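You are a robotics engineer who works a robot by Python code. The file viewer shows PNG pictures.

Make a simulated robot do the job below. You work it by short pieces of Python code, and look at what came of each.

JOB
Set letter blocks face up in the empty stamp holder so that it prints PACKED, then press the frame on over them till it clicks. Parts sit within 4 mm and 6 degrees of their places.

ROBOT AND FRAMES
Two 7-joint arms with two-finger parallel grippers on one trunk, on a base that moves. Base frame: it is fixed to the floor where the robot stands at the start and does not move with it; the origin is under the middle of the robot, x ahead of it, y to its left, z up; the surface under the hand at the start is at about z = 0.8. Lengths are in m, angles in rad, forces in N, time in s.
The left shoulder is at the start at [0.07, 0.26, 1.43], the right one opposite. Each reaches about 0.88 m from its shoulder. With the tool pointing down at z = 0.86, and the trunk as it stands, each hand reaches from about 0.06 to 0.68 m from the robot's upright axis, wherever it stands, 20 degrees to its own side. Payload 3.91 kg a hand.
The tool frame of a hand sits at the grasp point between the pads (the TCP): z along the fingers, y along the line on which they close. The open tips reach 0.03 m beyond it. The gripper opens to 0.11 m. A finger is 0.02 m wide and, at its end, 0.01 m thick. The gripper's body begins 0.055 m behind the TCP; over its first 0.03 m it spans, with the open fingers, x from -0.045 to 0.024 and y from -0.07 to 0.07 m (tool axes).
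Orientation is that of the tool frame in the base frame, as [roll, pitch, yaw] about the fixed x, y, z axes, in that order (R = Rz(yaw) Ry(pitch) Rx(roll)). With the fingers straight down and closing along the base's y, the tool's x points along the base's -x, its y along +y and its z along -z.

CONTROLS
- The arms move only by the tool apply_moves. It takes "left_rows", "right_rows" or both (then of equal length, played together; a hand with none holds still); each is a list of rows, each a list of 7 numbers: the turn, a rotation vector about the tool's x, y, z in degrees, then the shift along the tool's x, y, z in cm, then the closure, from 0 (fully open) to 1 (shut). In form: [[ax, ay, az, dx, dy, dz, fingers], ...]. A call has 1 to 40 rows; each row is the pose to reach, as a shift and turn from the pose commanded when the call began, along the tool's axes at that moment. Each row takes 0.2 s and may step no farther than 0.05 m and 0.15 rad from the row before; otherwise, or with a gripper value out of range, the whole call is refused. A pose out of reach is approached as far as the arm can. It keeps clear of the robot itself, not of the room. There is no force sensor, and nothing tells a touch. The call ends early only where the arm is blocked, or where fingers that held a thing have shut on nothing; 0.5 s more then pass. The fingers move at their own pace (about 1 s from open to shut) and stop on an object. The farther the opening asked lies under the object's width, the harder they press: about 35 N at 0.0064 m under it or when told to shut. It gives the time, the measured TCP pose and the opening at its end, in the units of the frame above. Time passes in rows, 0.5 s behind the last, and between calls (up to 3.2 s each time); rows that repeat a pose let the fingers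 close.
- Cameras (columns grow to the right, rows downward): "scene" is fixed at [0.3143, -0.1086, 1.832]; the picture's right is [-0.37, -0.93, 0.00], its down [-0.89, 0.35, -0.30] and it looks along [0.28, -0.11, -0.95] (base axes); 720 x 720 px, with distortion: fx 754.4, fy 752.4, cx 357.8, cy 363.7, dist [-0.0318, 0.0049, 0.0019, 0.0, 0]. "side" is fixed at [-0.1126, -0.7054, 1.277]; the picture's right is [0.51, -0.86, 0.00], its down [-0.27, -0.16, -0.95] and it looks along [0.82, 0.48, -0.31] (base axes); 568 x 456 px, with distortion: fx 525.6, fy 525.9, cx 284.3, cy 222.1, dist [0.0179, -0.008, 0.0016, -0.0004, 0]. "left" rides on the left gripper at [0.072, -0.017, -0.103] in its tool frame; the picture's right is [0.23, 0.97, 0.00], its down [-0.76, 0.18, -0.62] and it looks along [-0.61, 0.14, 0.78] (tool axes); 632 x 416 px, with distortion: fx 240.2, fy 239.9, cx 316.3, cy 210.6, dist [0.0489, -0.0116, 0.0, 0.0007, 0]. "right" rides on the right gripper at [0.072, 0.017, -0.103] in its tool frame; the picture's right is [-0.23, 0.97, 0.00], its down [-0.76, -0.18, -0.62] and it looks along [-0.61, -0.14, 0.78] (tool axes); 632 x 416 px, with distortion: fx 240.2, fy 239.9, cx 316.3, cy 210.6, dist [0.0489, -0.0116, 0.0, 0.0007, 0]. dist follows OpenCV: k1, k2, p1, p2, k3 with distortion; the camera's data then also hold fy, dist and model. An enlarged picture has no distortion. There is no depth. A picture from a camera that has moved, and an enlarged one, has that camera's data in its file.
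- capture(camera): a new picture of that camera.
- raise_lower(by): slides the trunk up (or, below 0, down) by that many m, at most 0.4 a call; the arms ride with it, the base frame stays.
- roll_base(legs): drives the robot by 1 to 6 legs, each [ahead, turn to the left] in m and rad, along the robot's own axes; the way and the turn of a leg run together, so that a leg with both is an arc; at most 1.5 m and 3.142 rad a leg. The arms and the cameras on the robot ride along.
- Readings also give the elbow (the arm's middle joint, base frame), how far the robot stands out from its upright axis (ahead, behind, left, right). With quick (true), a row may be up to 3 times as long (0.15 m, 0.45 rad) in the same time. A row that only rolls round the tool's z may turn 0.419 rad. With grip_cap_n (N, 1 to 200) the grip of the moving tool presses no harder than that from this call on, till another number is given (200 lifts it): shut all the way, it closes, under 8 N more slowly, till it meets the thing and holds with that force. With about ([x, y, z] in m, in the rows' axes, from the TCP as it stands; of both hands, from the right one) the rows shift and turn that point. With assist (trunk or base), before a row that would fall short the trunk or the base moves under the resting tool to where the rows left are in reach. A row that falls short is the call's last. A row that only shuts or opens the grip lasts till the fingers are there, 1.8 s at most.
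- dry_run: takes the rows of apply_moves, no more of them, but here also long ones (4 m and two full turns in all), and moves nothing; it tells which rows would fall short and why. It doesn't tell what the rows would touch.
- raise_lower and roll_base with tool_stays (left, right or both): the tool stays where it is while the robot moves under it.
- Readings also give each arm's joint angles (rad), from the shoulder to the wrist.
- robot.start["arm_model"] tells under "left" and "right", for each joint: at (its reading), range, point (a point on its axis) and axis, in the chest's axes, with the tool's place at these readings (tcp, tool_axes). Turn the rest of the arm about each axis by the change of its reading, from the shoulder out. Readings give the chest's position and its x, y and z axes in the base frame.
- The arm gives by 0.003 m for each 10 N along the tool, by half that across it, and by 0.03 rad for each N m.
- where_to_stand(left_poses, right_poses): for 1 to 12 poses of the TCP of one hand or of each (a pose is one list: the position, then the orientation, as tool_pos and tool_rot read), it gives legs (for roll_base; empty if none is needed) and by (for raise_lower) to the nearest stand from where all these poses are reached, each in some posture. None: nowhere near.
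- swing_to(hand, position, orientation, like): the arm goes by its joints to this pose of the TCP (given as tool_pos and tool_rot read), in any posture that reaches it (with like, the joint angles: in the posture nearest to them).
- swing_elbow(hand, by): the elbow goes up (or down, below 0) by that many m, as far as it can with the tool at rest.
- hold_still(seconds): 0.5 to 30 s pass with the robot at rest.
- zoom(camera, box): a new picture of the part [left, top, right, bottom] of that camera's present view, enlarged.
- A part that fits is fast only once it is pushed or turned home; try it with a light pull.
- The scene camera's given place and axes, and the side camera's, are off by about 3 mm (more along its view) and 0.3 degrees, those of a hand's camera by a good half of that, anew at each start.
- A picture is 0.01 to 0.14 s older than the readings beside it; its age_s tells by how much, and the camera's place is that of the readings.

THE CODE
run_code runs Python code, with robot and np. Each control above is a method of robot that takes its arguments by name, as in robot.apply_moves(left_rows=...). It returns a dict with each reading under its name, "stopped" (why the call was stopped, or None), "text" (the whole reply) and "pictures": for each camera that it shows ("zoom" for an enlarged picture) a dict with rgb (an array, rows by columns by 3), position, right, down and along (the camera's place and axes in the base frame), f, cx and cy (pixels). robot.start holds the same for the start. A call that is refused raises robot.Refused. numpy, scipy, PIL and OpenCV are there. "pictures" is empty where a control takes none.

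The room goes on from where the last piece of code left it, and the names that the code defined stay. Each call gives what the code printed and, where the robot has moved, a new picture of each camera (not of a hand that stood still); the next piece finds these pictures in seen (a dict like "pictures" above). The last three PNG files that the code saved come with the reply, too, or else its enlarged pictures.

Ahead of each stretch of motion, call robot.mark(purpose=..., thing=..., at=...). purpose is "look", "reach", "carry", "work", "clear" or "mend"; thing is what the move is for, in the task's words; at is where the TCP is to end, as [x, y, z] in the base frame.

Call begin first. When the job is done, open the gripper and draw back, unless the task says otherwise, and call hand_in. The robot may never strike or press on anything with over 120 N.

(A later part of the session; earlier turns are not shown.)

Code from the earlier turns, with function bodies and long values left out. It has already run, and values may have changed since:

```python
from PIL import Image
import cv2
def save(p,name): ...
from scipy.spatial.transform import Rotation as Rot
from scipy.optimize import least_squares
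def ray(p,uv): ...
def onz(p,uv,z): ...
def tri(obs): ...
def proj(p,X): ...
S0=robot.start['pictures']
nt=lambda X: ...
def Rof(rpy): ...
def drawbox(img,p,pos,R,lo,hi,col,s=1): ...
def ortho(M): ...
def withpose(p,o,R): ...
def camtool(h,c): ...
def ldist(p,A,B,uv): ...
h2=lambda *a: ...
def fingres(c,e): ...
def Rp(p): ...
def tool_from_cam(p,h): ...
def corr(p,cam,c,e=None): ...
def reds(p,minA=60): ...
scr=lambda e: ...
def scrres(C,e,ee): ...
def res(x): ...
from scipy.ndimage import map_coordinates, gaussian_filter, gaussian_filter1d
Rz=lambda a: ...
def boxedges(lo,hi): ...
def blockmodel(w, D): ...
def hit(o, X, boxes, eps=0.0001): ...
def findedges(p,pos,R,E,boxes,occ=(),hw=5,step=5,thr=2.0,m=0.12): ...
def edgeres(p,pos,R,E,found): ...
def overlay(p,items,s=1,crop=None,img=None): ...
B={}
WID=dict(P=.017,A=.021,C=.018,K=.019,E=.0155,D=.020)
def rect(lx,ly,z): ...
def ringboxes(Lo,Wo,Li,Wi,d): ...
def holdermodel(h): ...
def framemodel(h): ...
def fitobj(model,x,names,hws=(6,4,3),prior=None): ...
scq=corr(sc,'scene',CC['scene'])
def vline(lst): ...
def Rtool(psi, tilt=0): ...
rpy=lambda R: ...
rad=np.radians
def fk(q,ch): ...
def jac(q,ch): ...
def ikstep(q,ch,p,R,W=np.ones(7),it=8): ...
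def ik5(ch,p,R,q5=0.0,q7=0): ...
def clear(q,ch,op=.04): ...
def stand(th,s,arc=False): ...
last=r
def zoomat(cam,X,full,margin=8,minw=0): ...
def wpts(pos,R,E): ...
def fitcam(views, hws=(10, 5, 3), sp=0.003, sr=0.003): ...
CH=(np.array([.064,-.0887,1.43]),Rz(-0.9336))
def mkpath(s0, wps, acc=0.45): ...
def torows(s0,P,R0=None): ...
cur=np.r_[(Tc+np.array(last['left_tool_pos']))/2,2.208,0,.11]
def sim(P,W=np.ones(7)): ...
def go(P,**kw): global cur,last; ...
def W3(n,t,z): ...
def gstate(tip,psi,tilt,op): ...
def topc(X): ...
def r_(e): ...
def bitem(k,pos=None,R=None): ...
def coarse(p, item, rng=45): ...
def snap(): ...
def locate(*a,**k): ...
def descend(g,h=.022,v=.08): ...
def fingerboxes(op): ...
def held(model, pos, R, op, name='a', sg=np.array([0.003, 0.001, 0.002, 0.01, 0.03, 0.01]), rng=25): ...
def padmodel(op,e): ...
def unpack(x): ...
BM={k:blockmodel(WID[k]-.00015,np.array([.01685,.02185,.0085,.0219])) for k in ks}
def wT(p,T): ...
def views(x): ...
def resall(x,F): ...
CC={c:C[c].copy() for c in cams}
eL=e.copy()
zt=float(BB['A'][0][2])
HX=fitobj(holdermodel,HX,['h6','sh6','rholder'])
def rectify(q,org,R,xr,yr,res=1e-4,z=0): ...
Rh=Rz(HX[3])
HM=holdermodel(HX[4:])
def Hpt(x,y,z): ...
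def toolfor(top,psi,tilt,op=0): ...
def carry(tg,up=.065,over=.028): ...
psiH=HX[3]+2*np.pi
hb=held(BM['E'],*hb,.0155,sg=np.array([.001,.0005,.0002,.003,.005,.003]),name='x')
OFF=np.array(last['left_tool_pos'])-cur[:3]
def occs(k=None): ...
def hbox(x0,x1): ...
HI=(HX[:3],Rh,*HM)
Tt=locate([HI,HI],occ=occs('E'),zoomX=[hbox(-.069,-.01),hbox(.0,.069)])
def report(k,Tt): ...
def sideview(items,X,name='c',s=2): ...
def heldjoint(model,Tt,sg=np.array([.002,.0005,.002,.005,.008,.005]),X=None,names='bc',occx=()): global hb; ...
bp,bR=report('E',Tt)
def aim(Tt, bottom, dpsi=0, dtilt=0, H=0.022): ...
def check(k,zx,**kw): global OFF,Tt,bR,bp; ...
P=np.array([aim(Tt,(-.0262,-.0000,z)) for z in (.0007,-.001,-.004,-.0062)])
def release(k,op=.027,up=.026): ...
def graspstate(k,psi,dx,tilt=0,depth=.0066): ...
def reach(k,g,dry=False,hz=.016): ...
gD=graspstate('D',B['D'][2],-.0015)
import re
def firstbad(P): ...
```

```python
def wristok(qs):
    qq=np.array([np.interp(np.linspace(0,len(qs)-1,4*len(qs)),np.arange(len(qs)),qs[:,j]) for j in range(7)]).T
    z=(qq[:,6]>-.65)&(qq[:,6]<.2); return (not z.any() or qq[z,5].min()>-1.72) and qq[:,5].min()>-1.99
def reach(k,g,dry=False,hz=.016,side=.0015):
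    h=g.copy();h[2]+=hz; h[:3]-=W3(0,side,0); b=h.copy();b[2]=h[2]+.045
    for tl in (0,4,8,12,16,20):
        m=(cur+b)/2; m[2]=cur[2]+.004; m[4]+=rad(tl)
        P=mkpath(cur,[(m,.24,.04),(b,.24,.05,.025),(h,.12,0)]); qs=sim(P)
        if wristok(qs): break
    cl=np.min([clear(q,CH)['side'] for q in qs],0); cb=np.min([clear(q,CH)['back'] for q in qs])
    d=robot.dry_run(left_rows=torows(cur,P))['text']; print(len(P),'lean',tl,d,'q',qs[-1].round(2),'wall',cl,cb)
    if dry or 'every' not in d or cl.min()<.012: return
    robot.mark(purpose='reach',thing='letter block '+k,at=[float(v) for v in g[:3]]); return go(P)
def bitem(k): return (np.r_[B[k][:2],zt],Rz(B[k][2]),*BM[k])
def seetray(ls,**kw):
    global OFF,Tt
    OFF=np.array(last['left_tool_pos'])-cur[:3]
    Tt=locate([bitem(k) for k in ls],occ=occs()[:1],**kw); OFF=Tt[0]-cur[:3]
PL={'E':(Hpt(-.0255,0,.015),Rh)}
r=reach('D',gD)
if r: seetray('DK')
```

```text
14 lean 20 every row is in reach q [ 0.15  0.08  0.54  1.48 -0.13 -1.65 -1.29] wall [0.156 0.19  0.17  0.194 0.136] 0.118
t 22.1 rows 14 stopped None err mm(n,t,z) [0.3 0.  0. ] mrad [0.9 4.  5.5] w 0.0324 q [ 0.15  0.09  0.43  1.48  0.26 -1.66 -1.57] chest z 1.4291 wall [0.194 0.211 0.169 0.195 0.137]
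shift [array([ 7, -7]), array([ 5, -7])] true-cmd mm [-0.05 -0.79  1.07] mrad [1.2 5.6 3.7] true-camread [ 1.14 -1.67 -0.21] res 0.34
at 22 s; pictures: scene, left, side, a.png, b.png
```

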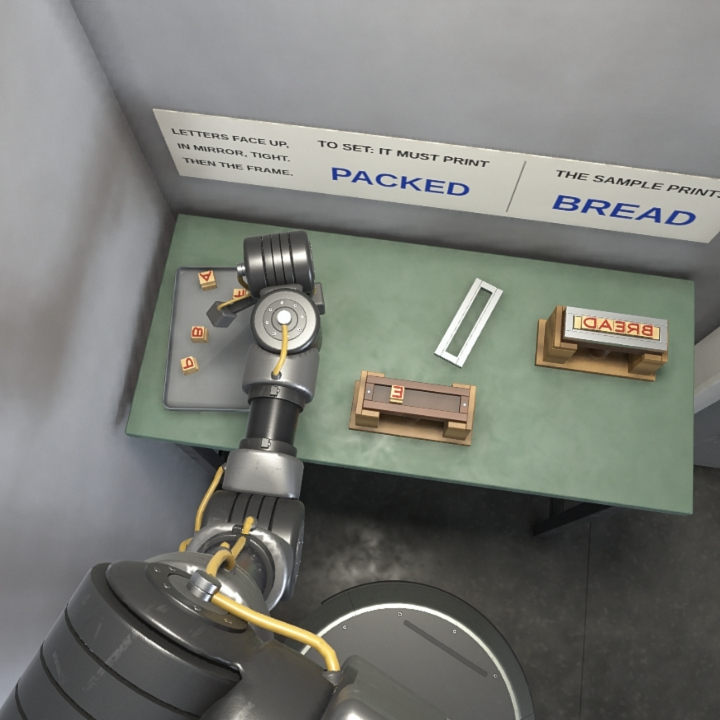

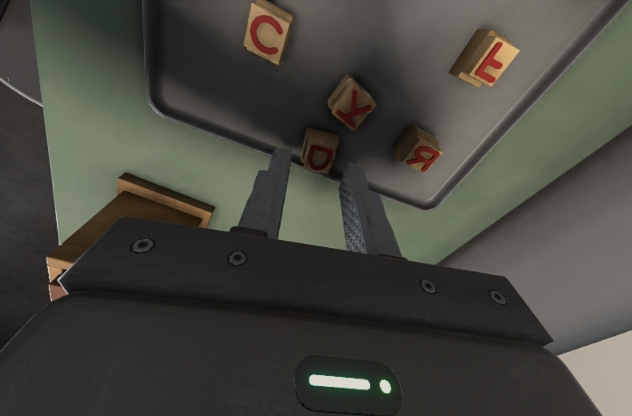

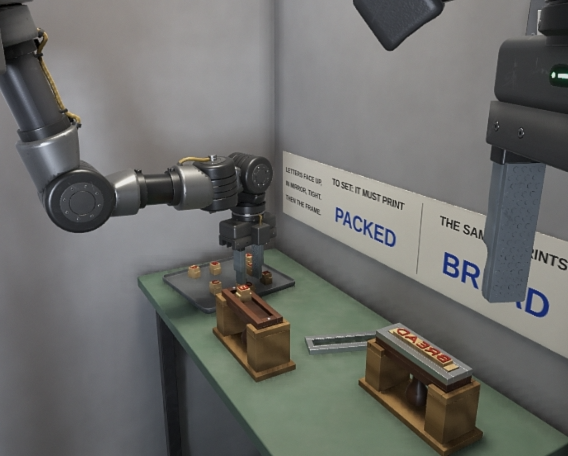

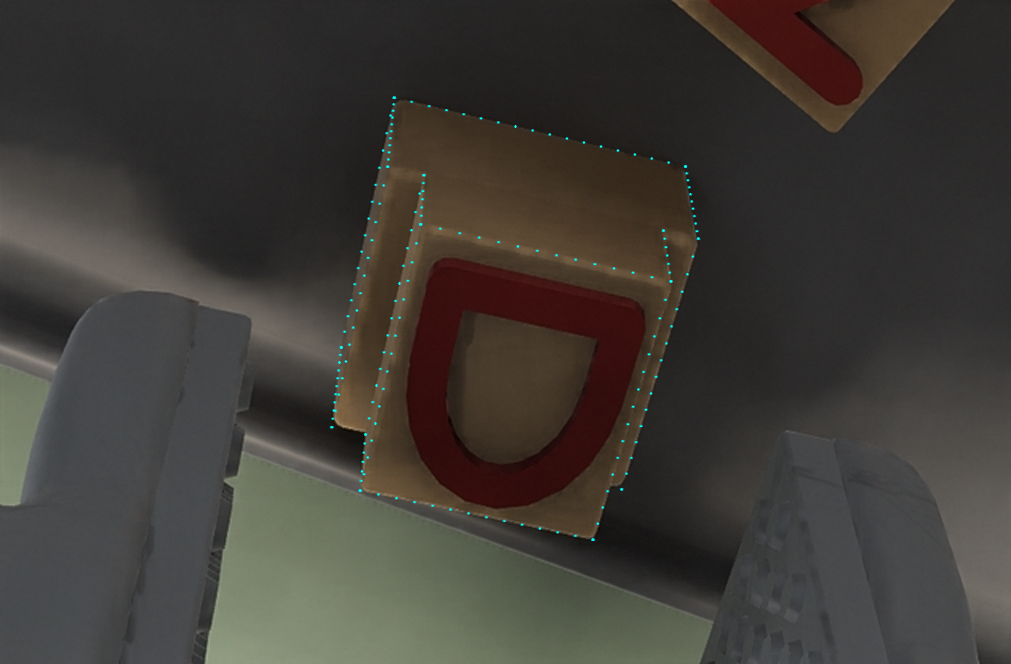

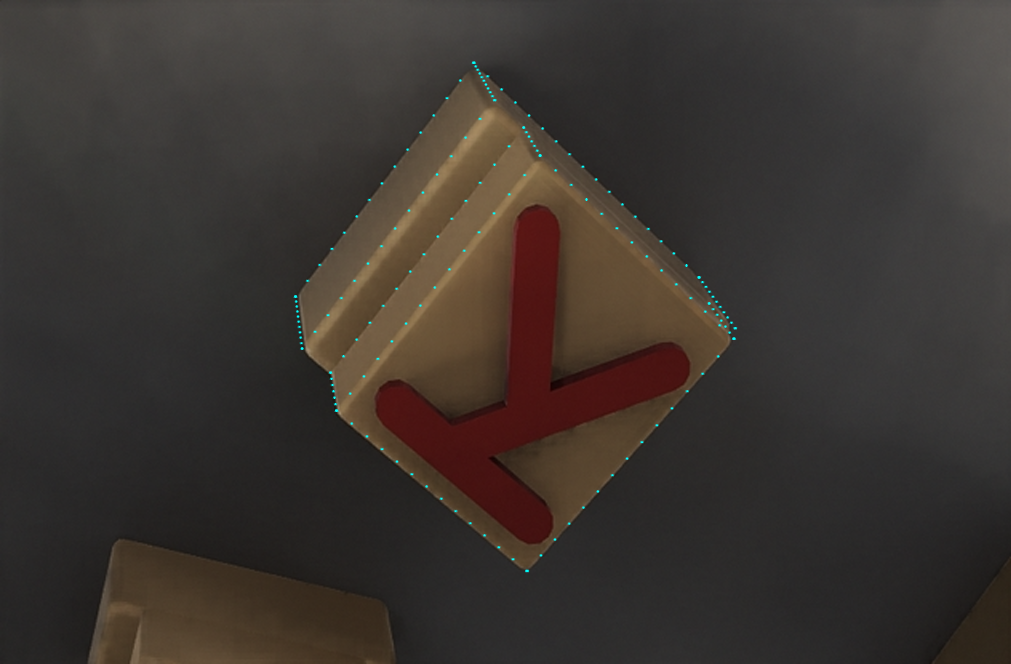

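```python
def grip(k,g):
    global hb
    s=g.copy(); s[:3]-=OFF; s[5]=cur[5]; c=s.copy();c[5]=0
    robot.mark(purpose='reach',thing='letter block '+k,at=[float(v) for v in s[:3]])
    return go(np.r_[mkpath(cur,[(s,.05,0)]),[c]])
def inhand(k,ref,g):
    global hb
    if ref: seetray(ref,show=False); T=Tt
    else: T=(cur[:3]+OFF,Rtool(cur[3],cur[4]))
    it=bitem(k); pos=T[1].T@(it[0]-T[0]); print('from world',pos*1000); pos[1]=0.0002
    R=T[1].T@it[1]; Rn=Rtool(g[3],g[4]).T@it[1]; a=Rot.from_matrix(R@Rn.T).as_rotvec()[1]
    hb=held(BM[k],pos,Rot.from_rotvec([0,a,0]).as_matrix()@Rn,last['left_gripper_width'],sg=np.array([.001,.0004,.0001,.003,.003,.003]),rng=15)
def carry(k,tg,up=.04,over=.03,dry=False,endz=-.011):
    a=cur.copy();a[2]+=up; b=tg.copy();b[2]+=over; done=False
    for tl in (0,3,6,9,12,15,18,22):
        for f in (.5,.6,.7,.8):
            m=a+(b-a)*f; m[:2]=(a+(b-a)*.35)[:2]; m[2]=a[2]+(b[2]-a[2])*.62; m[4]+=rad(tl)
            P=mkpath(cur,[(a,.16,.015,.03),(m,.24,.03),(b,.24,.03,.01),(tg,.07,0)]); qs=sim(P)
            if wristok(qs): done=True;break
        if done: break
    ft=np.array([Rh.T@(s[:3]+Rtool(s[3],s[4])@(hb[0]-hb[1][:,2]*.022)-HX[:3]) for s in P])
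    near=(abs(ft[:,0])<.1)&(abs(ft[:,1])<.05); print('foot near holder',(ft[near]*1000).round(0).tolist())
    cl=np.min([clear(q,CH)['side'] for q in qs],0); cb=np.min([clear(q,CH)['back'] for q in qs])
    d=robot.dry_run(left_rows=torows(cur,P))['text']; print(len(P),'lean',tl,f,done,d,'q',qs[-1].round(2),'wall',cl,cb)
    if dry or 'every' not in d or cl.min()<.012: return
    robot.mark(purpose='carry',thing='letter block '+k,at=[float(v) for v in tg[:3]+[0,0,endz]]); return go(P)
def scenerow(ls,name='c',side=True):
    X=np.r_[hbox(-.069,.069),hbox(-.06,.06)+[0,0,.017]]; qs=[corr(zoomat('scene',X,scq,margin=4),'scene',CC['scene'])]
    if side: qs.append(corr(zoomat('side',X,corr(S0['side'],'side',CC['side']),margin=4),'side',CC['side']))
    for k in ls:
        pos,R=PL[k]; occ=[(HX[:3],Rh,HM[1])]+[(*PL[j],BM[j][1]) for j in PL if j!=k]; e=np.zeros(4); ps=lambda e:(pos+e[:3],Rz(e[3])@R)
        for hw in (6,4,3):
            F=[findedges(q,*ps(e),*BM[k],occ=occ,hw=hw) for q in qs]
            e=least_squares(lambda e:np.concatenate([np.arcsinh(edgeres(q,*ps(e),BM[k][0],f)*1.5) for q,f in zip(qs,F)]+[e/[.002,.001,.001,.02]]),e,x_scale=1e-3).x
        PL[k]=ps(e); c=Rh.T@(PL[k][0]-HX[:3])*1000; print(k,c.round(2),'span',round(c[0]-WID[k]*500,2),round(c[0]+WID[k]*500,2),'yaw',np.degrees(Rot.from_matrix(Rh.T@PL[k][1]).as_rotvec()[2]).round(1))
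    Image.fromarray(overlay(qs[0],[(*PL[k],*BM[k],(0,255,255)) for k in ls]+[(*HI,(255,255,0))],2)[350:1100]).save(name+'.png'); return qs
scenerow('E')
r=grip('D',gD); inhand('D','K',gD)
tg=toolfor(Hpt(-.0452,0,.022+.002),psiH,0); tg[:3]-=W3(0,.0008,.0018)
carry('D',tg,dry=True)
```

```text
E [-25.89  -0.34  14.94] span -33.64 -18.14 yaw 0.2
t 24.7 rows 4 stopped None err mm(n,t,z) [-0.6 -1.1 -0.1] mrad [0.6 5.  5.5] w 0.0161 q [ 0.15  0.09  0.46  1.42  0.25 -1.6  -1.58] chest z 1.4291 wall [0.197 0.21  0.166 0.192 0.134]
shift [array([-3,  7])] true-cmd mm [-0.48 -0.35 -0.18] mrad [1.  6.2 6.4] true-camread [-0.87 -0.03 -0.77] res 0.42
from world [ 0.893   0.4225 22.1536]
held: shift [-5  1] dev mm [-0.2  -0.41  0.06] deg [-0.05 -0.18 -0.03] pos [ 0.7  -0.21 22.21] res 0.46
foot near holder [[-83.0, 21.0, 20.0], [-65.0, 11.0, 25.0], [-52.0, 4.0, 26.0], [-45.0, -0.0, 19.0], [-45.0, -0.0, 5.0], [-45.0, -0.0, 0.0]]
26 lean 22 0.8 False every row is in reach q [ 0.21  0.46 -0.73  1.81  1.41 -2.06  1.32] wall [0.061 0.208 0.162 0.175 0.133] 0.118
at 25 s; pictures: scene, left, side, c.png, a.png
```

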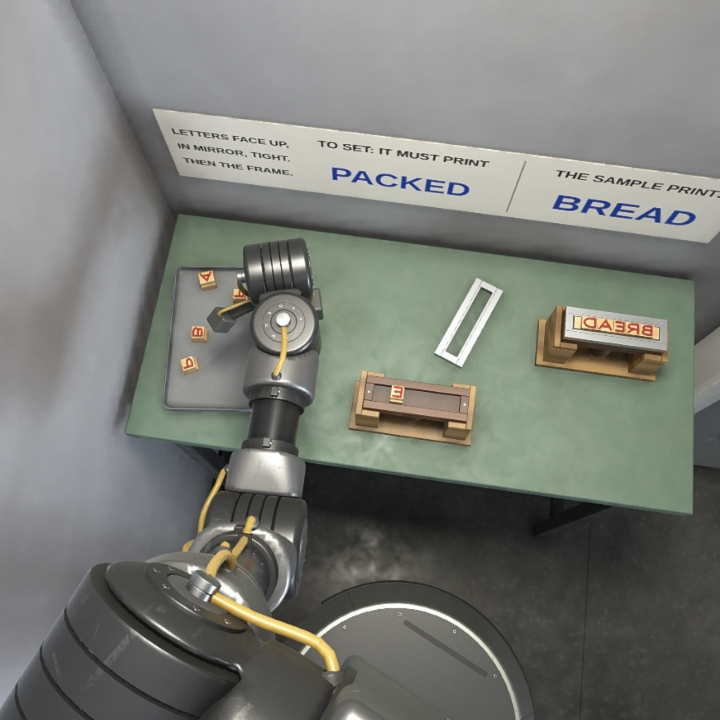

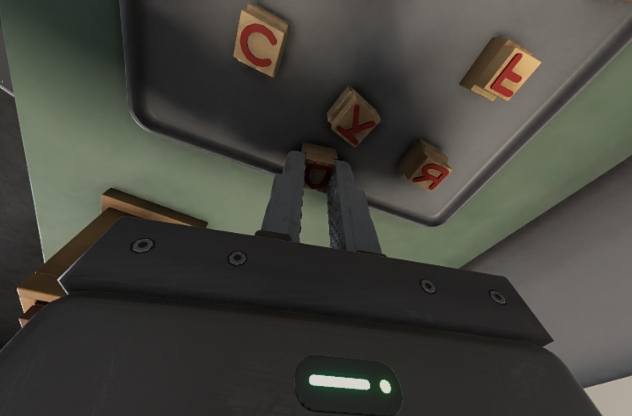

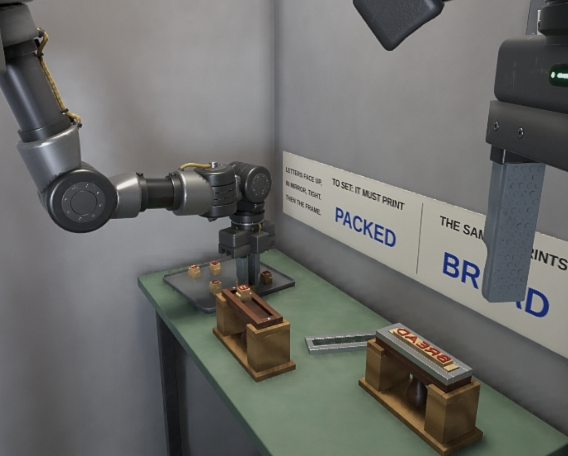

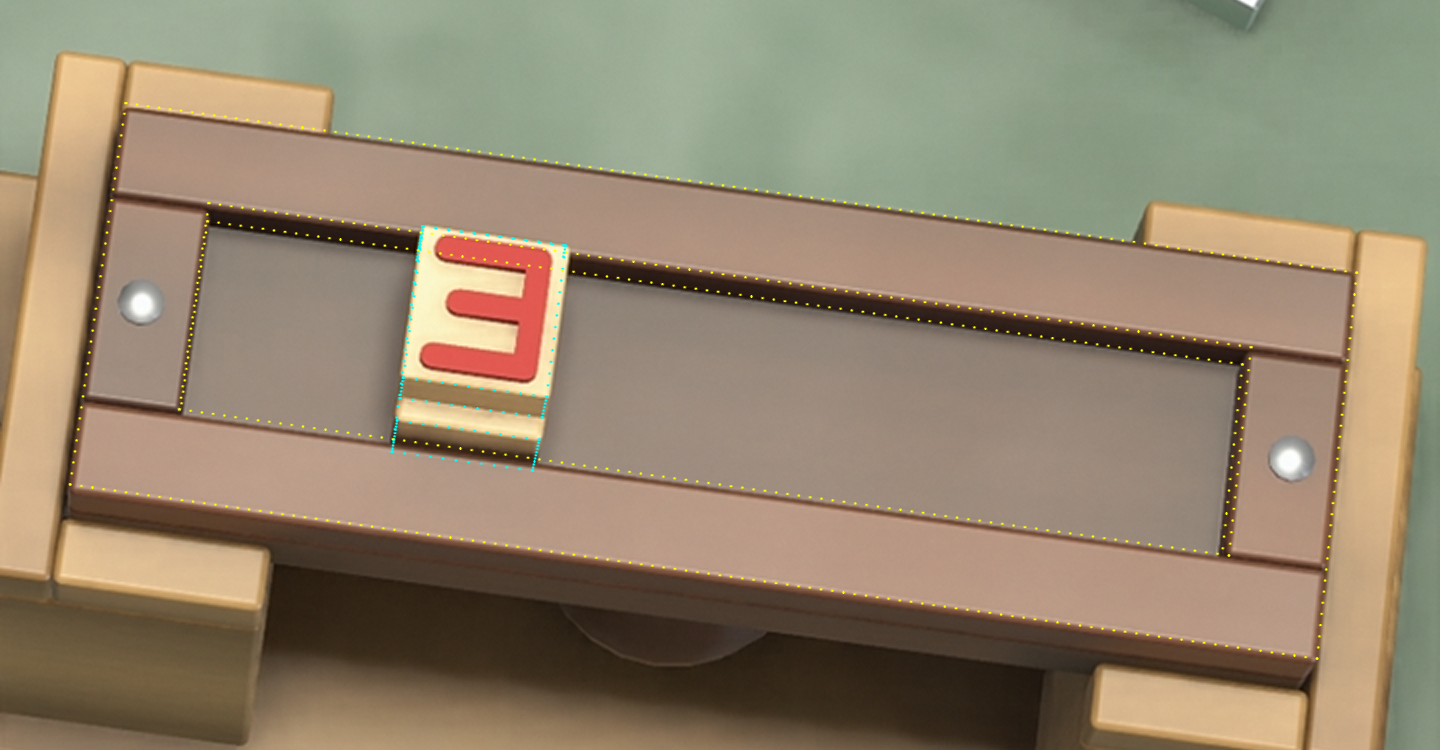

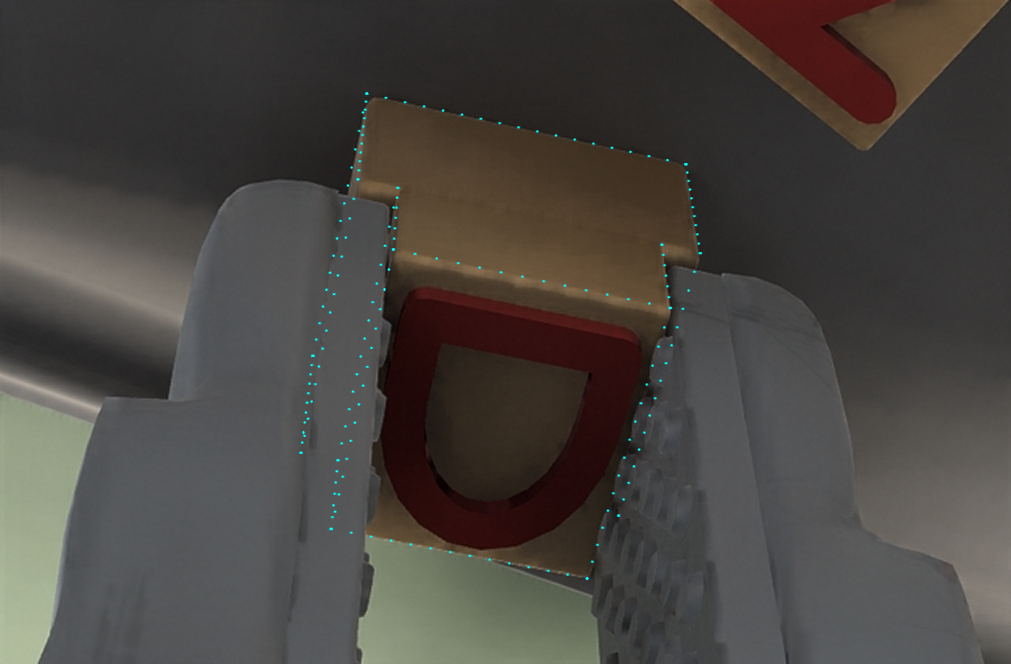

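```python
HREF=None
def refitholder(qs,show=True):
    global HX,Rh,HI,HREF
    def fit(qs,occ):
        e=np.zeros(3); ps=lambda e:(HX[:3]+np.r_[e[:2],0],Rz(HX[3]+e[2])); M=(HM[0][:8],HM[1])
        for hw in (5,3,3):
            F=[findedges(q,*ps(e),*M,occ=occ,hw=hw,thr=1.5) for q in qs]
            e=least_squares(lambda e:np.concatenate([np.arcsinh(edgeres(q,*ps(e),M[0],f)) for q,f in zip(qs,F)]+[e/[.002,.002,.02]]),e,x_scale=1e-3).x
        return e
    e=fit(qs,[(*PL[j],[(np.array(a)-.001,np.array(b)+.002) for a,b in BM[j][1]]) for j in PL])
    print('holder moved mm',(Rh.T@np.r_[e[:2],0]*1000).round(2),'deg',np.degrees(e[2]).round(2))
    HX[:2]+=e[:2];HX[3]+=e[2];Rh=Rz(HX[3]);HI=(HX[:3],Rh,*HM)
qs_=scenerow('E',name='x'); refitholder(qs_[:1]); psiH=HX[3]+2*np.pi
tg=toolfor(Hpt(-.0452,0,.022+.003),psiH,0); tg[:3]-=W3(0,.0008,.0018)
for dz in (0,.025):
    q,_=ik5(CH,tg[:3]+[0,0,dz],Rtool(tg[3]),-.6,2.4)
    for i in range(16):
        print(dz,q.round(2),nt(fk(q,CH)[2][3]).round(2),clear(q,CH)['side'][0])
        for _ in range(6):
            J=jac(q,CH)[2]; n=np.linalg.svd(J)[2][-1]
            if i==0 and _==0: n0=n*np.sign(n[4])
            n=n*np.sign(n@n0);n0=n; q=ikstep(q+.05*n,CH,tg[:3]+[0,0,dz],Rtool(tg[3]))
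import os; os.remove('x.png')
```

```text
E [-25.89  -0.3   14.81] span -33.64 -18.14 yaw 0.2
holder moved mm [ 0.31 -0.17  0.  ] deg 0.16
0 [ 0.07 -0.19  0.46  1.89 -0.6  -1.93  2.11] [0.29 0.09 1.06] 0.278
0 [ 0.03 -0.12  0.32  1.9  -0.36 -1.91  2.01] [0.29 0.12 1.05] 0.251
0 [ 0.   -0.04  0.2   1.91 -0.12 -1.9   1.91] [0.29 0.14 1.05] 0.226
0 [-0.01  0.04  0.07  1.91  0.12 -1.9   1.82] [0.3  0.17 1.05] 0.201
0 [-0.    0.12 -0.06  1.9   0.36 -1.91  1.72] [0.31 0.19 1.05] 0.178
0 [ 0.02  0.2  -0.19  1.89  0.59 -1.93  1.62] [0.33 0.21 1.06] 0.157
0 [ 0.05  0.27 -0.33  1.87  0.83 -1.95  1.53] [0.35 0.23 1.07] 0.139
0 [ 0.1   0.35 -0.47  1.85  1.06 -1.98  1.44] [0.37 0.25 1.07] 0.124
0 [ 0.17  0.42 -0.63  1.83  1.27 -2.03  1.37] [0.4  0.26 1.09] 0.111
0 [ 0.25  0.49 -0.8   1.8   1.48 -2.09  1.31] [0.43 0.27 1.1 ] 0.103
0 [ 0.34  0.55 -0.98  1.77  1.67 -2.16  1.27] [0.46 0.27 1.12] 0.098
0 [ 0.45  0.59 -1.18  1.74  1.84 -2.24  1.25] [0.49 0.27 1.14] 0.097
0 [ 0.57  0.62 -1.39  1.71  2.   -2.32  1.25] [0.51 0.27 1.16] 0.101
0 [ 0.69  0.62 -1.6   1.68  2.14 -2.4   1.27] [0.54 0.26 1.18] 0.11
0 [ 0.81  0.61 -1.82  1.66  2.27 -2.49  1.31] [0.56 0.25 1.2 ] 0.123
0 [ 0.93  0.58 -2.04  1.63  2.41 -2.57  1.36] [0.58 0.23 1.22] 0.141
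0.025 [ 0.1  -0.22  0.49  1.96 -0.59 -2.01  2.07] [0.3  0.08 1.06] 0.292
0.025 [ 0.05 -0.14  0.34  1.96 -0.36 -1.99  1.99] [0.3  0.11 1.06] 0.262
0.025 [ 0.02 -0.05  0.2   1.97 -0.13 -1.98  1.91] [0.3  0.14 1.05] 0.231
0.025 [ 0.01  0.04  0.07  1.97  0.11 -1.98  1.83] [0.31 0.17 1.05] 0.201
0.025 [ 0.01  0.14 -0.07  1.96  0.35 -1.99  1.75] [0.32 0.2  1.06] 0.173
0.025 [ 0.03  0.23 -0.21  1.96  0.58 -2.01  1.67] [0.34 0.22 1.06] 0.149
0.025 [ 0.07  0.32 -0.36  1.94  0.81 -2.03  1.59] [0.36 0.24 1.07] 0.127
0.025 [ 0.13  0.41 -0.51  1.93  1.03 -2.06  1.52] [0.39 0.26 1.08] 0.11
0.025 [ 0.2   0.48 -0.68  1.91  1.24 -2.1   1.46] [0.42 0.27 1.1 ] 0.097
0.025 [ 0.29  0.55 -0.86  1.89  1.44 -2.15  1.42] [0.45 0.28 1.12] 0.088
0.025 [ 0.4   0.61 -1.05  1.86  1.63 -2.21  1.39] [0.48 0.28 1.13] 0.085
0.025 [ 0.51  0.64 -1.25  1.84  1.8  -2.27  1.37] [0.5  0.28 1.16] 0.086
0.025 [ 0.64  0.66 -1.46  1.81  1.96 -2.34  1.37] [0.53 0.28 1.18] 0.092
0.025 [ 0.77  0.66 -1.68  1.79  2.1  -2.41  1.38] [0.55 0.27 1.2 ] 0.102
0.025 [ 0.89  0.64 -1.89  1.77  2.25 -2.48  1.4 ] [0.57 0.25 1.22] 0.118
0.025 [ 1.01  0.6  -2.11  1.74  2.39 -2.55  1.45] [0.59 0.23 1.24] 0.138
at 25 s; pictures: 112_zoom.png, 113_zoom.png
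```

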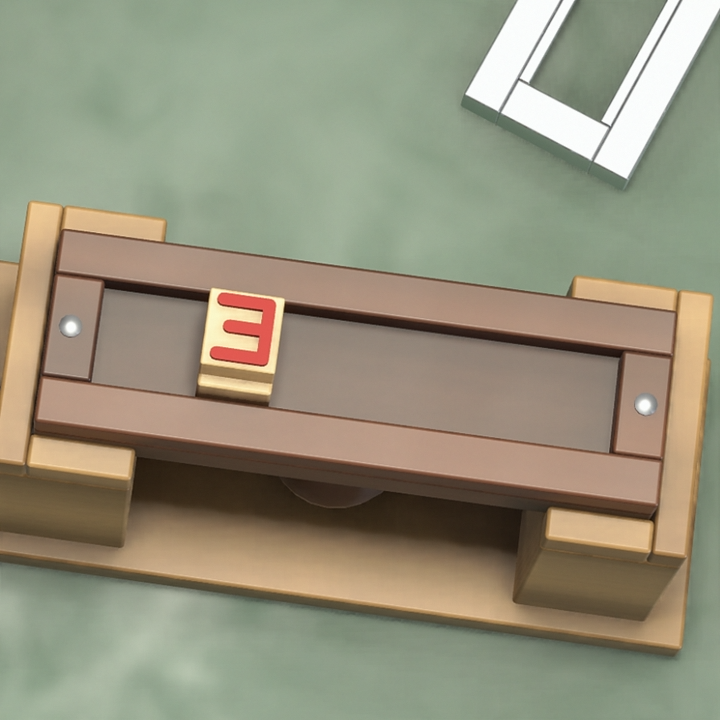

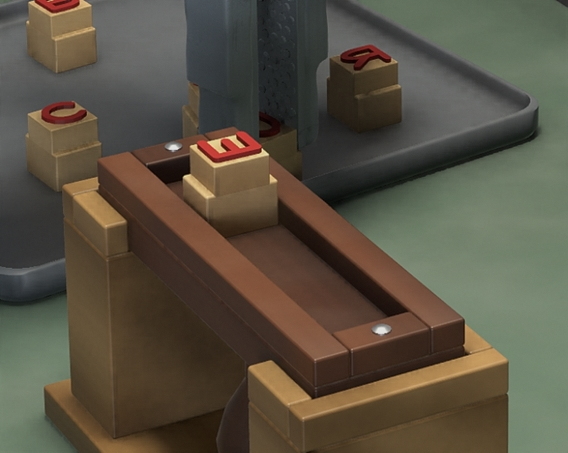

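```python
def sim(P):
    q=np.array(last['left_joint angles']);out=[]
    for s in P:
        R=Rtool(s[3],s[4]); q=ikstep(q,CH,s[:3],R)
        for _ in range(30):
            if q[5]>-1.985: break
            n=np.linalg.svd(jac(q,CH)[2])[2][-1]; q=ikstep(q+.04*n*np.sign(n[5]),CH,s[:3],R)
        out.append(q)
    return np.array(out)
def footstate(xyz,psi,tilt=0,H=.022): return np.r_[Hpt(*xyz)-Rtool(psi,tilt)@(hb[0]-hb[1][:,2]*H)-OFFH,psi,tilt,0]
OFFH=W3(0,.0008,.0016)
def runpath(k,mk,at,dry=False,leans=(0,3,6,9,12,15,18),H=.022):
    for tl in leans:
        P=mk(rad(tl)); qs=sim(P); ok=wristok(qs)
        if ok: break
    ft=np.array([Rh.T@(s[:3]+OFFH+Rtool(s[3],s[4])@(hb[0]-hb[1][:,2]*H)-HX[:3]) for s in P])
    print('foot',(ft*1000).round(0).astype(int).tolist())
    cl=np.min([clear(q,CH)['side'] for q in qs],0); cb=np.min([clear(q,CH)['back'] for q in qs])
    d=robot.dry_run(left_rows=torows(cur,P))['text']; print(len(P),'lean',tl,ok,d,'q',qs[-1].round(2),'wall',cl,cb)
    if dry or not ok or 'every' not in d or cl.min()<.012: print(qs[:,4:].T.round(2)); return
    robot.mark(purpose='carry',thing=k,at=[float(v) for v in at]); return go(P)
dpsi=psiH-cur[3]; a=cur.copy();a[2]+=.035
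mk=lambda tl:mkpath(cur,[(a,.16,.015,.03),(footstate((-.135,.045,-.018),cur[3]+.62*dpsi,tl),.24,.025),(footstate((-.088,.008,.012),cur[3]+.96*dpsi,tl*.15),.24,.02),(footstate((-.0462,0,.012),psiH),.12,.012,.005),(footstate((-.0455,0,.003),psiH),.04,0)])
r=runpath('letter block D',mk,footstate((-.0455,0,-.007),psiH)[:3])
if r: check('D',[(-.069,-.01),(-.02,.02)],sg=np.array([.0005,.0003,.0003,.003,.003,.003]))
```

```text
foot [[-182, 85, -73], [-181, 84, -55], [-176, 81, -48], [-171, 77, -44], [-166, 74, -40], [-162, 71, -38], [-158, 68, -36], [-154, 66, -33], [-150, 63, -31], [-147, 60, -29], [-144, 57, -26], [-141, 54, -24], [-138, 50, -21], [-134, 46, -18], [-130, 41, -15], [-126, 36, -11], [-120, 30, -8], [-114, 25, -4], [-107, 20, 1], [-99, 15, 5], [-90, 10, 9], [-78, 6, 11], [-59, 2, 12], [-46, 0, 8], [-46, 0, 3]]
25 lean 18 True every row is in reach q [ 0.05  0.28 -0.33  1.87  0.84 -1.95  1.52] wall [0.072 0.209 0.165 0.18  0.133] 0.118
t 30.1 rows 25 stopped None err mm(n,t,z) [1.3 1.  1.7] mrad [ 1.   3.6 -3.6] w 0.0161 q [ 0.09  0.34 -0.44  1.86  1.   -1.98  1.46] chest z 1.4288 wall [0.126 0.329 0.308 0.324 0.421]
shift [array([-7, 23]), array([  5, -17])] true-cmd mm [ 0.88  0.99 -0.61] mrad [ 2.   3.  -3.9] true-camread [-0.54 -0.05 -1.38] res 0.46
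joint: dev mm [ 0.65 -0.29 -1.2 ] deg [-0.09  0.2  -0.03] pos [ 1.35 -0.49 21.01]
block top in holder mm [-44.95   1.11  23.99] bottom [-45.05   1.     1.99] deg [-0.3   0.25 -0.16]
at 30 s; pictures: scene, left, side, a.png, b.png, c.png
```

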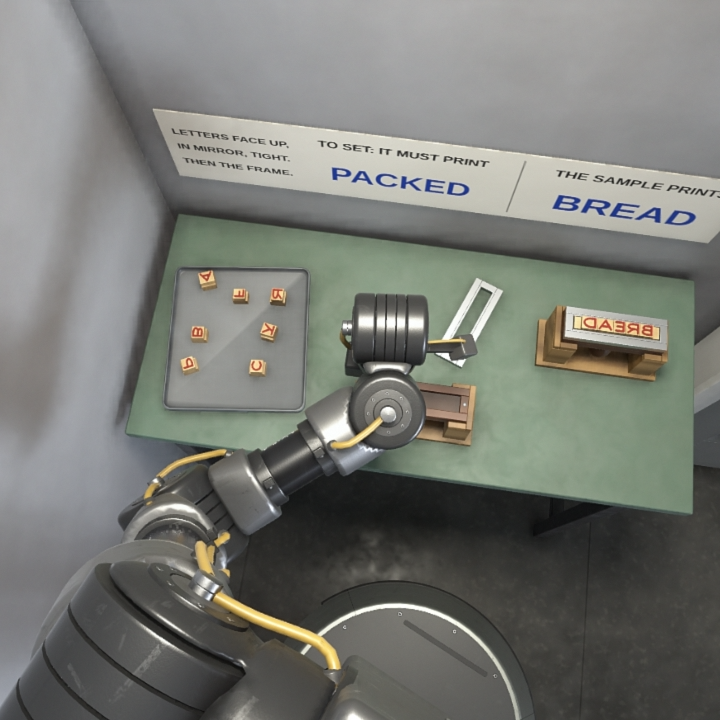

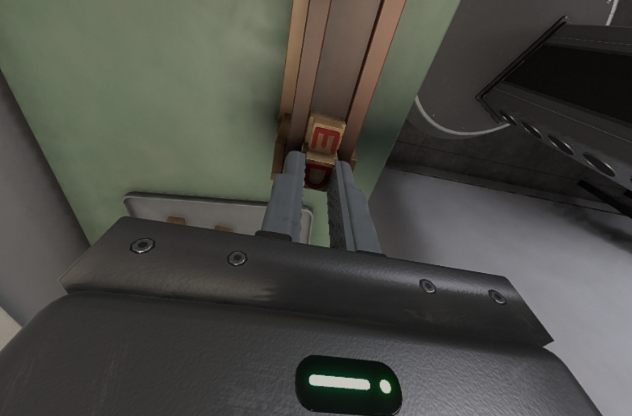

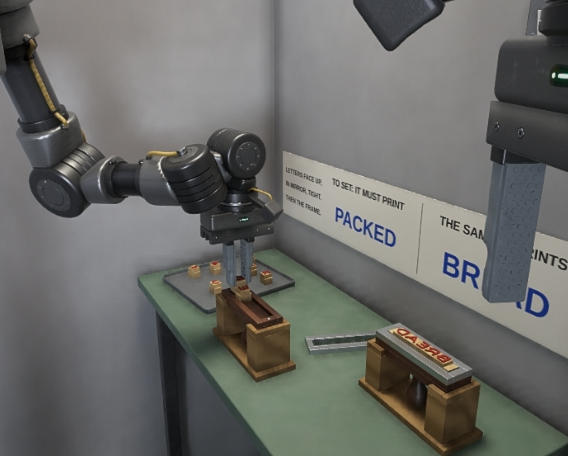

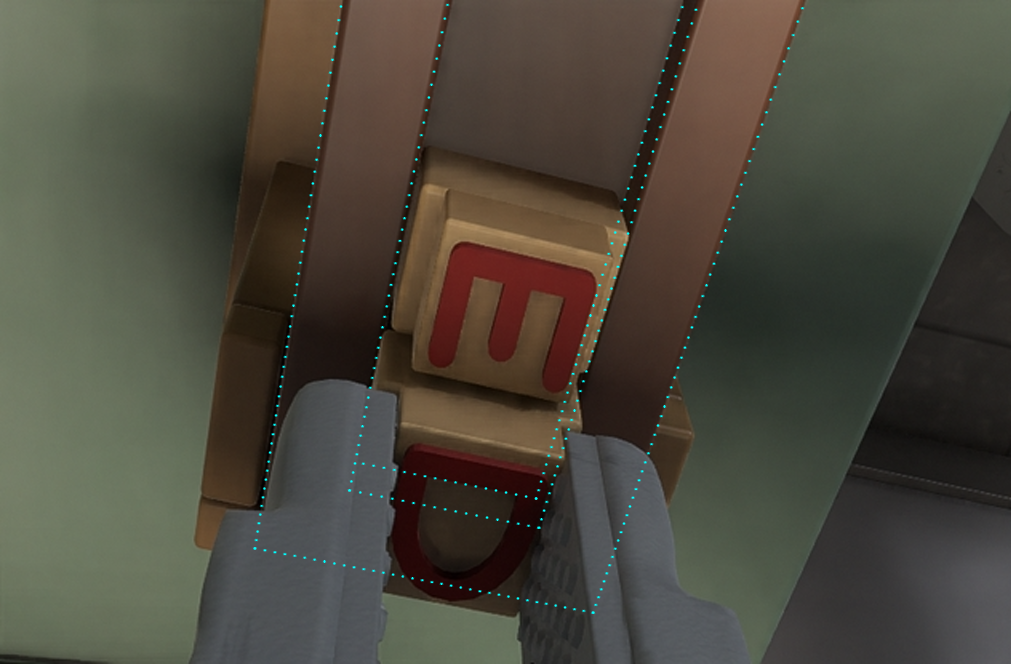

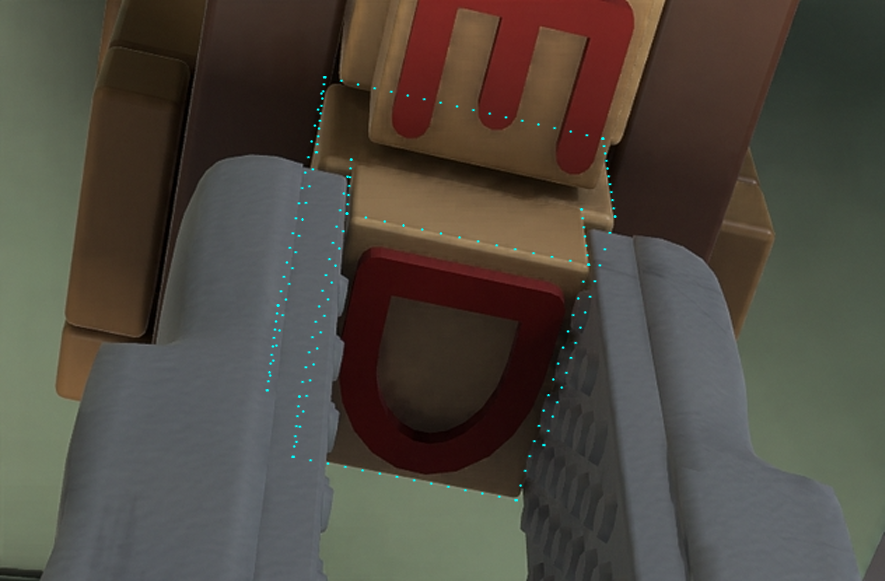

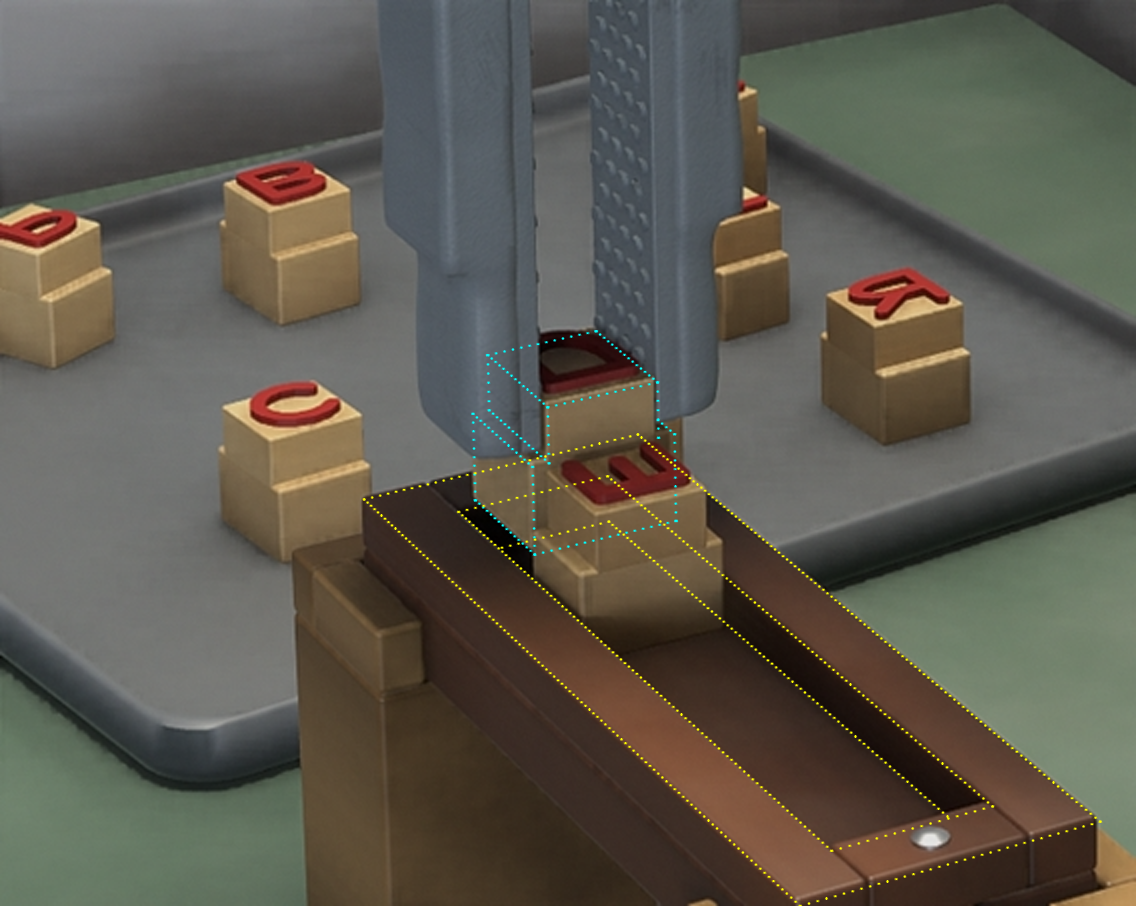

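```python
def grow(bx,g=.0004,top=0): return [(np.array(a)-g,np.array(b)+[g,g,g+top]) for a,b in bx]
def joint(k,model=None,H=.022,xs=None,hs=np.array([.0005,.0003,.0005,.004,.004,.004]),hws=(9,6,4,3),near=2,pad=.02):
    global Tt,hb,bp,bR,HX,Rh,HI,OFF
    snap(); op=last['left_gripper_width']; model=BM[k] if model is None else model
    Tr=tool_from_cam(last['pictures']['left'],'left'); T0=((Tr[0]+np.array(last['left_tool_pos']))/2,ortho(Tr[1]+Rof(last['left_tool_rot'])))
    c=Rh.T@(T0[0]-HX[:3]); pl=sorted(PL,key=lambda j:np.linalg.norm(PL[j][0]-T0[0]))[:near]; PM=padmodel(op,eL); fb=fingerboxes(op+.001)
    full=corr(wT(last['pictures']['left'],T0),'left',CC['left']); sdq=corr(S0['side'],'side',CC['side'])
    Xb=wpts(T0[0]+T0[1]@hb[0],T0[1]@hb[1],model[0])
    if xs is None:
        X=np.r_[Xb,hbox(c[0]-pad,c[0]+pad)]; hp=[zoomat('left',X,full,margin=3)]; sp=[zoomat('side',X,sdq,margin=3)]
    else:
        hp=[zoomat('left',np.r_[hbox(*x),hbox(*x)+[0,0,Xb[:,2].max()-HX[2]]],full,margin=3) for x in xs]; sp=[zoomat('side',np.r_[Xb,hbox(-.069,.069)],sdq,margin=3)]
    for p in hp+sp: p['_g']=[gaussian_filter(p['rgb'][...,i].astype(float),0.6) for i in range(3)]
    sp=[corr(p,'side',CC['side']) for p in sp]; RV=lambda v:Rot.from_rotvec(v).as_matrix()
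    sg=np.r_[.002,.002,.002,.002,.002,.004,hs,.0003,.0002,.002,np.tile([.001,.0004,.0002,.01],len(pl))]
    def state(e):
        T=(T0[0]+e[:3],RV(e[3:6])@T0[1]); h=(hb[0]+e[6:9],RV(e[9:12])@hb[1])
        return T,h,(HX[:3]+Rh@np.r_[e[12:14],0],Rz(e[14])@Rh),{**PL,**{j:(PL[j][0]+Rh@e[15+4*i:18+4*i],Rz(e[18+4*i])@PL[j][1]) for i,j in enumerate(pl)}}
    def vws(e):
        T,h,Ho,pp=state(e); hw_=(T[0]+T[1]@h[0],T[1]@h[1]); V=[]
        O={'f':(*T,grow(fb,.0005)),'h':(*hw_,grow(model[1],.0002,.0013 if k in BM else 0)),'H':(*Ho,HM[1]),**{j:(*pp[j],grow(BM[j][1],0,.0014)) for j in pp}}
        ex=lambda n:[v for m,v in O.items() if m!=n]
        for q,s_ in [(corr(wT(p,T),'left',CC['left']),2.) for p in hp]+[(q,1.) for q in sp]:
            V+=[(q,*hw_,*model,ex('h'),s_),(q,*Ho,*HM,ex('H'),s_)]+[(q,*pp[j],*BM[j],ex(j),s_) for j in pl]
            if s_==1: V.append((q,*T,*PM,ex('f'),s_))
        return V
    e=np.zeros(len(sg))
    for hw in hws:
        F=[findedges(*v[:6],hw=hw if v[6]>1 else min(hw,5),thr=1.2,step=6) for v in vws(e)]
        s=least_squares(lambda e:np.concatenate([np.arcsinh(edgeres(*v[:4],f)/v[6]*2)/2 for v,f in zip(vws(e),F)]+[e/sg]),e,x_scale=1e-3,max_nfev=8); e=s.x
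    V=vws(e); Tt,hb,Ho,pp=state(e); PL.update(pp); HX[:3]=Ho[0];HX[3]+=e[14];Rh=Rz(HX[3]);HI=(HX[:3],Rh,*HM); OFF=Tt[0]-cur[:3]
    print('true-cmd',(nt(OFF)*1000).round(2),'held dev',(e[6:9]*1000).round(2),np.degrees(e[9:12]).round(2),'holder',(e[12:14]*1000).round(2),{j:(Rh.T@(PL[j][0]-HX[:3])*1000).round(2) for j in pl})
    bp,bR=Tt[0]+Tt[1]@hb[0],Tt[1]@hb[1]
    print(k,'foot in holder mm',(Rh.T@(bp-bR[:,2]*H-HX[:3])*1000).round(2),'deg',np.degrees(Rot.from_matrix(Rh.T@bR).as_rotvec()).round(2))
    ims={}
    for v in V:
        q=v[0]; s_=1.7; img=ims.setdefault(id(q),cv2.resize(np.clip(255*(q['rgb']/255.)**.8,0,255).astype(np.uint8),None,fx=s_,fy=s_,interpolation=cv2.INTER_CUBIC))
        for a,b in v[3]:
            X=a+np.linspace(0,1,max(3,int(np.linalg.norm(b-a)/.0015)))[:,None]*(b-a); Xw=X@v[2].T+v[1]; ok=~hit(v[2].T@(q['position']-v[1]),X,v[4])
            for po,Ro,bo in v[5]: ok&=~hit(Ro.T@(q['position']-po),(Xw-po)@Ro,bo)
            for u in proj(q,Xw)[ok]:
                if abs(u).max()<3000: cv2.circle(img,tuple(int(t) for t in np.round(((u+.5)*s_-.5)*16)),10,(0,255,255),-1,cv2.LINE_AA,4)
    for n,img in zip('abc',ims.values()): Image.fromarray(img).save(n+'.png')
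hb=(np.array([.0008,-.0002,.0221]),hb[1])
joint('D')
```

```text
true-cmd [1.47 0.96 1.31] held dev [-0.18  0.08  0.3 ] [ 0.04 -0.06 -0.07] holder [-1.2   0.02] {'E': array([-25.03,  -0.12,  15.07])}
D foot in holder mm [-44.54   1.2    2.52] deg [-0.28  0.28 -0.01]
at 30 s; pictures: a.png, b.png
```

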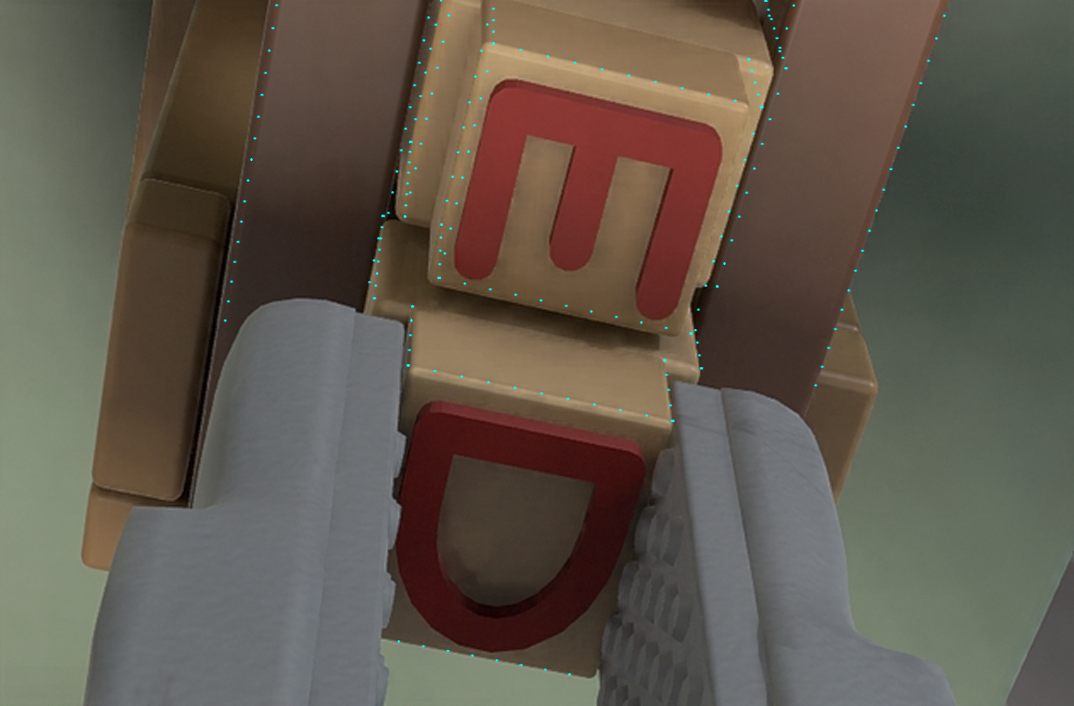

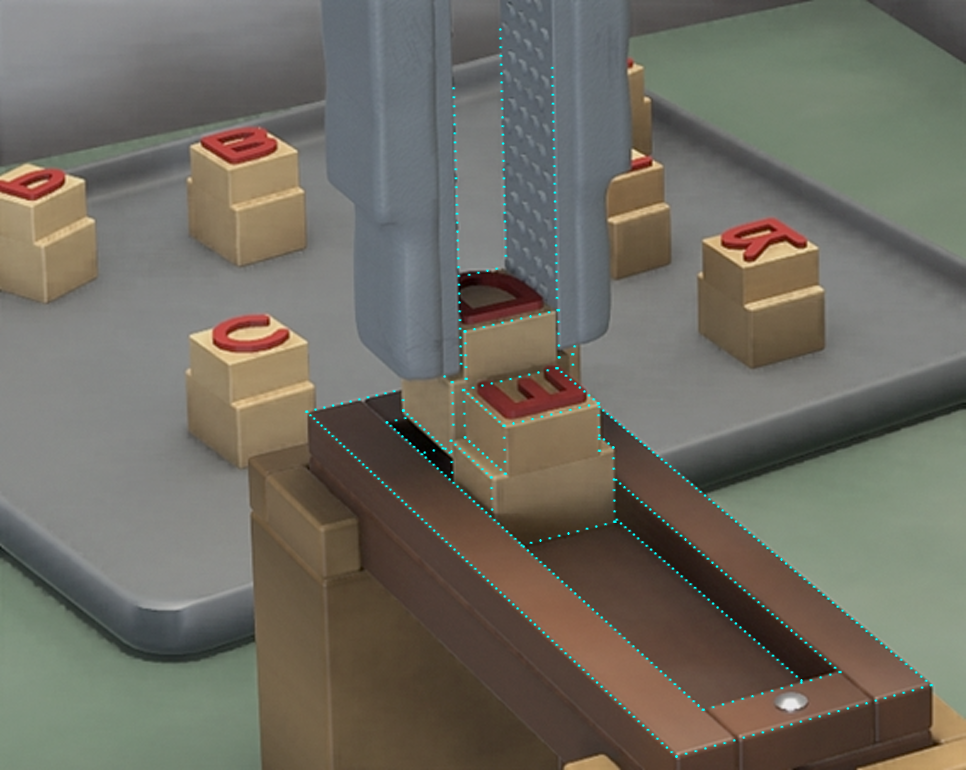

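```python
HX[:3]+=Rh[:,0]*.0012; HI=(HX[:3],Rh,*HM)
import inspect
_j=joint
def joint(*a,**k):
    global HI
    x0=HX[:3].copy(); _j(*a,**k); d=Rh[:,0]@(HX[:3]-x0); HX[:3]-=Rh[:,0]*d; HI=(HX[:3],Rh,*HM)
    print('   lengthwise, with the holder as the scene camera gave it:',round((Rh[:,0]@(bp-HX[:3]))*1000,2),{j:round((Rh[:,0]@(PL[j][0]-HX[:3]))*1000,2) for j in PL})
r=go(np.array([aim(Tt,(-.0455,.0002,.0018)),aim(Tt,(-.0455,.0001,.0008))]))
joint('D')
```

```text
t 30.8 rows 2 stopped None err mm(n,t,z) [ 1.6 -0.1 -1.5] mrad [ 2.   0.6 -4.6] w 0.0161 q [ 0.09  0.33 -0.44  1.86  1.01 -1.97  1.46] chest z 1.4288 wall [0.127 0.33  0.307 0.324 0.421]
true-cmd [ 1.    0.44 -0.76] held dev [-0.24 -0.09 -0.54] [ 0.    0.39 -0.15] holder [-0.95  0.01] {'E': array([-25.96,  -0.22,  15.34])}
D foot in holder mm [-44.15  -0.24  -0.74] deg [-0.19 -0.07  0.19]
   lengthwise, with the holder as the scene camera gave it: -45.13 {'E': np.float64(-26.92)}
at 31 s; pictures: scene, side, a.png, b.png
```

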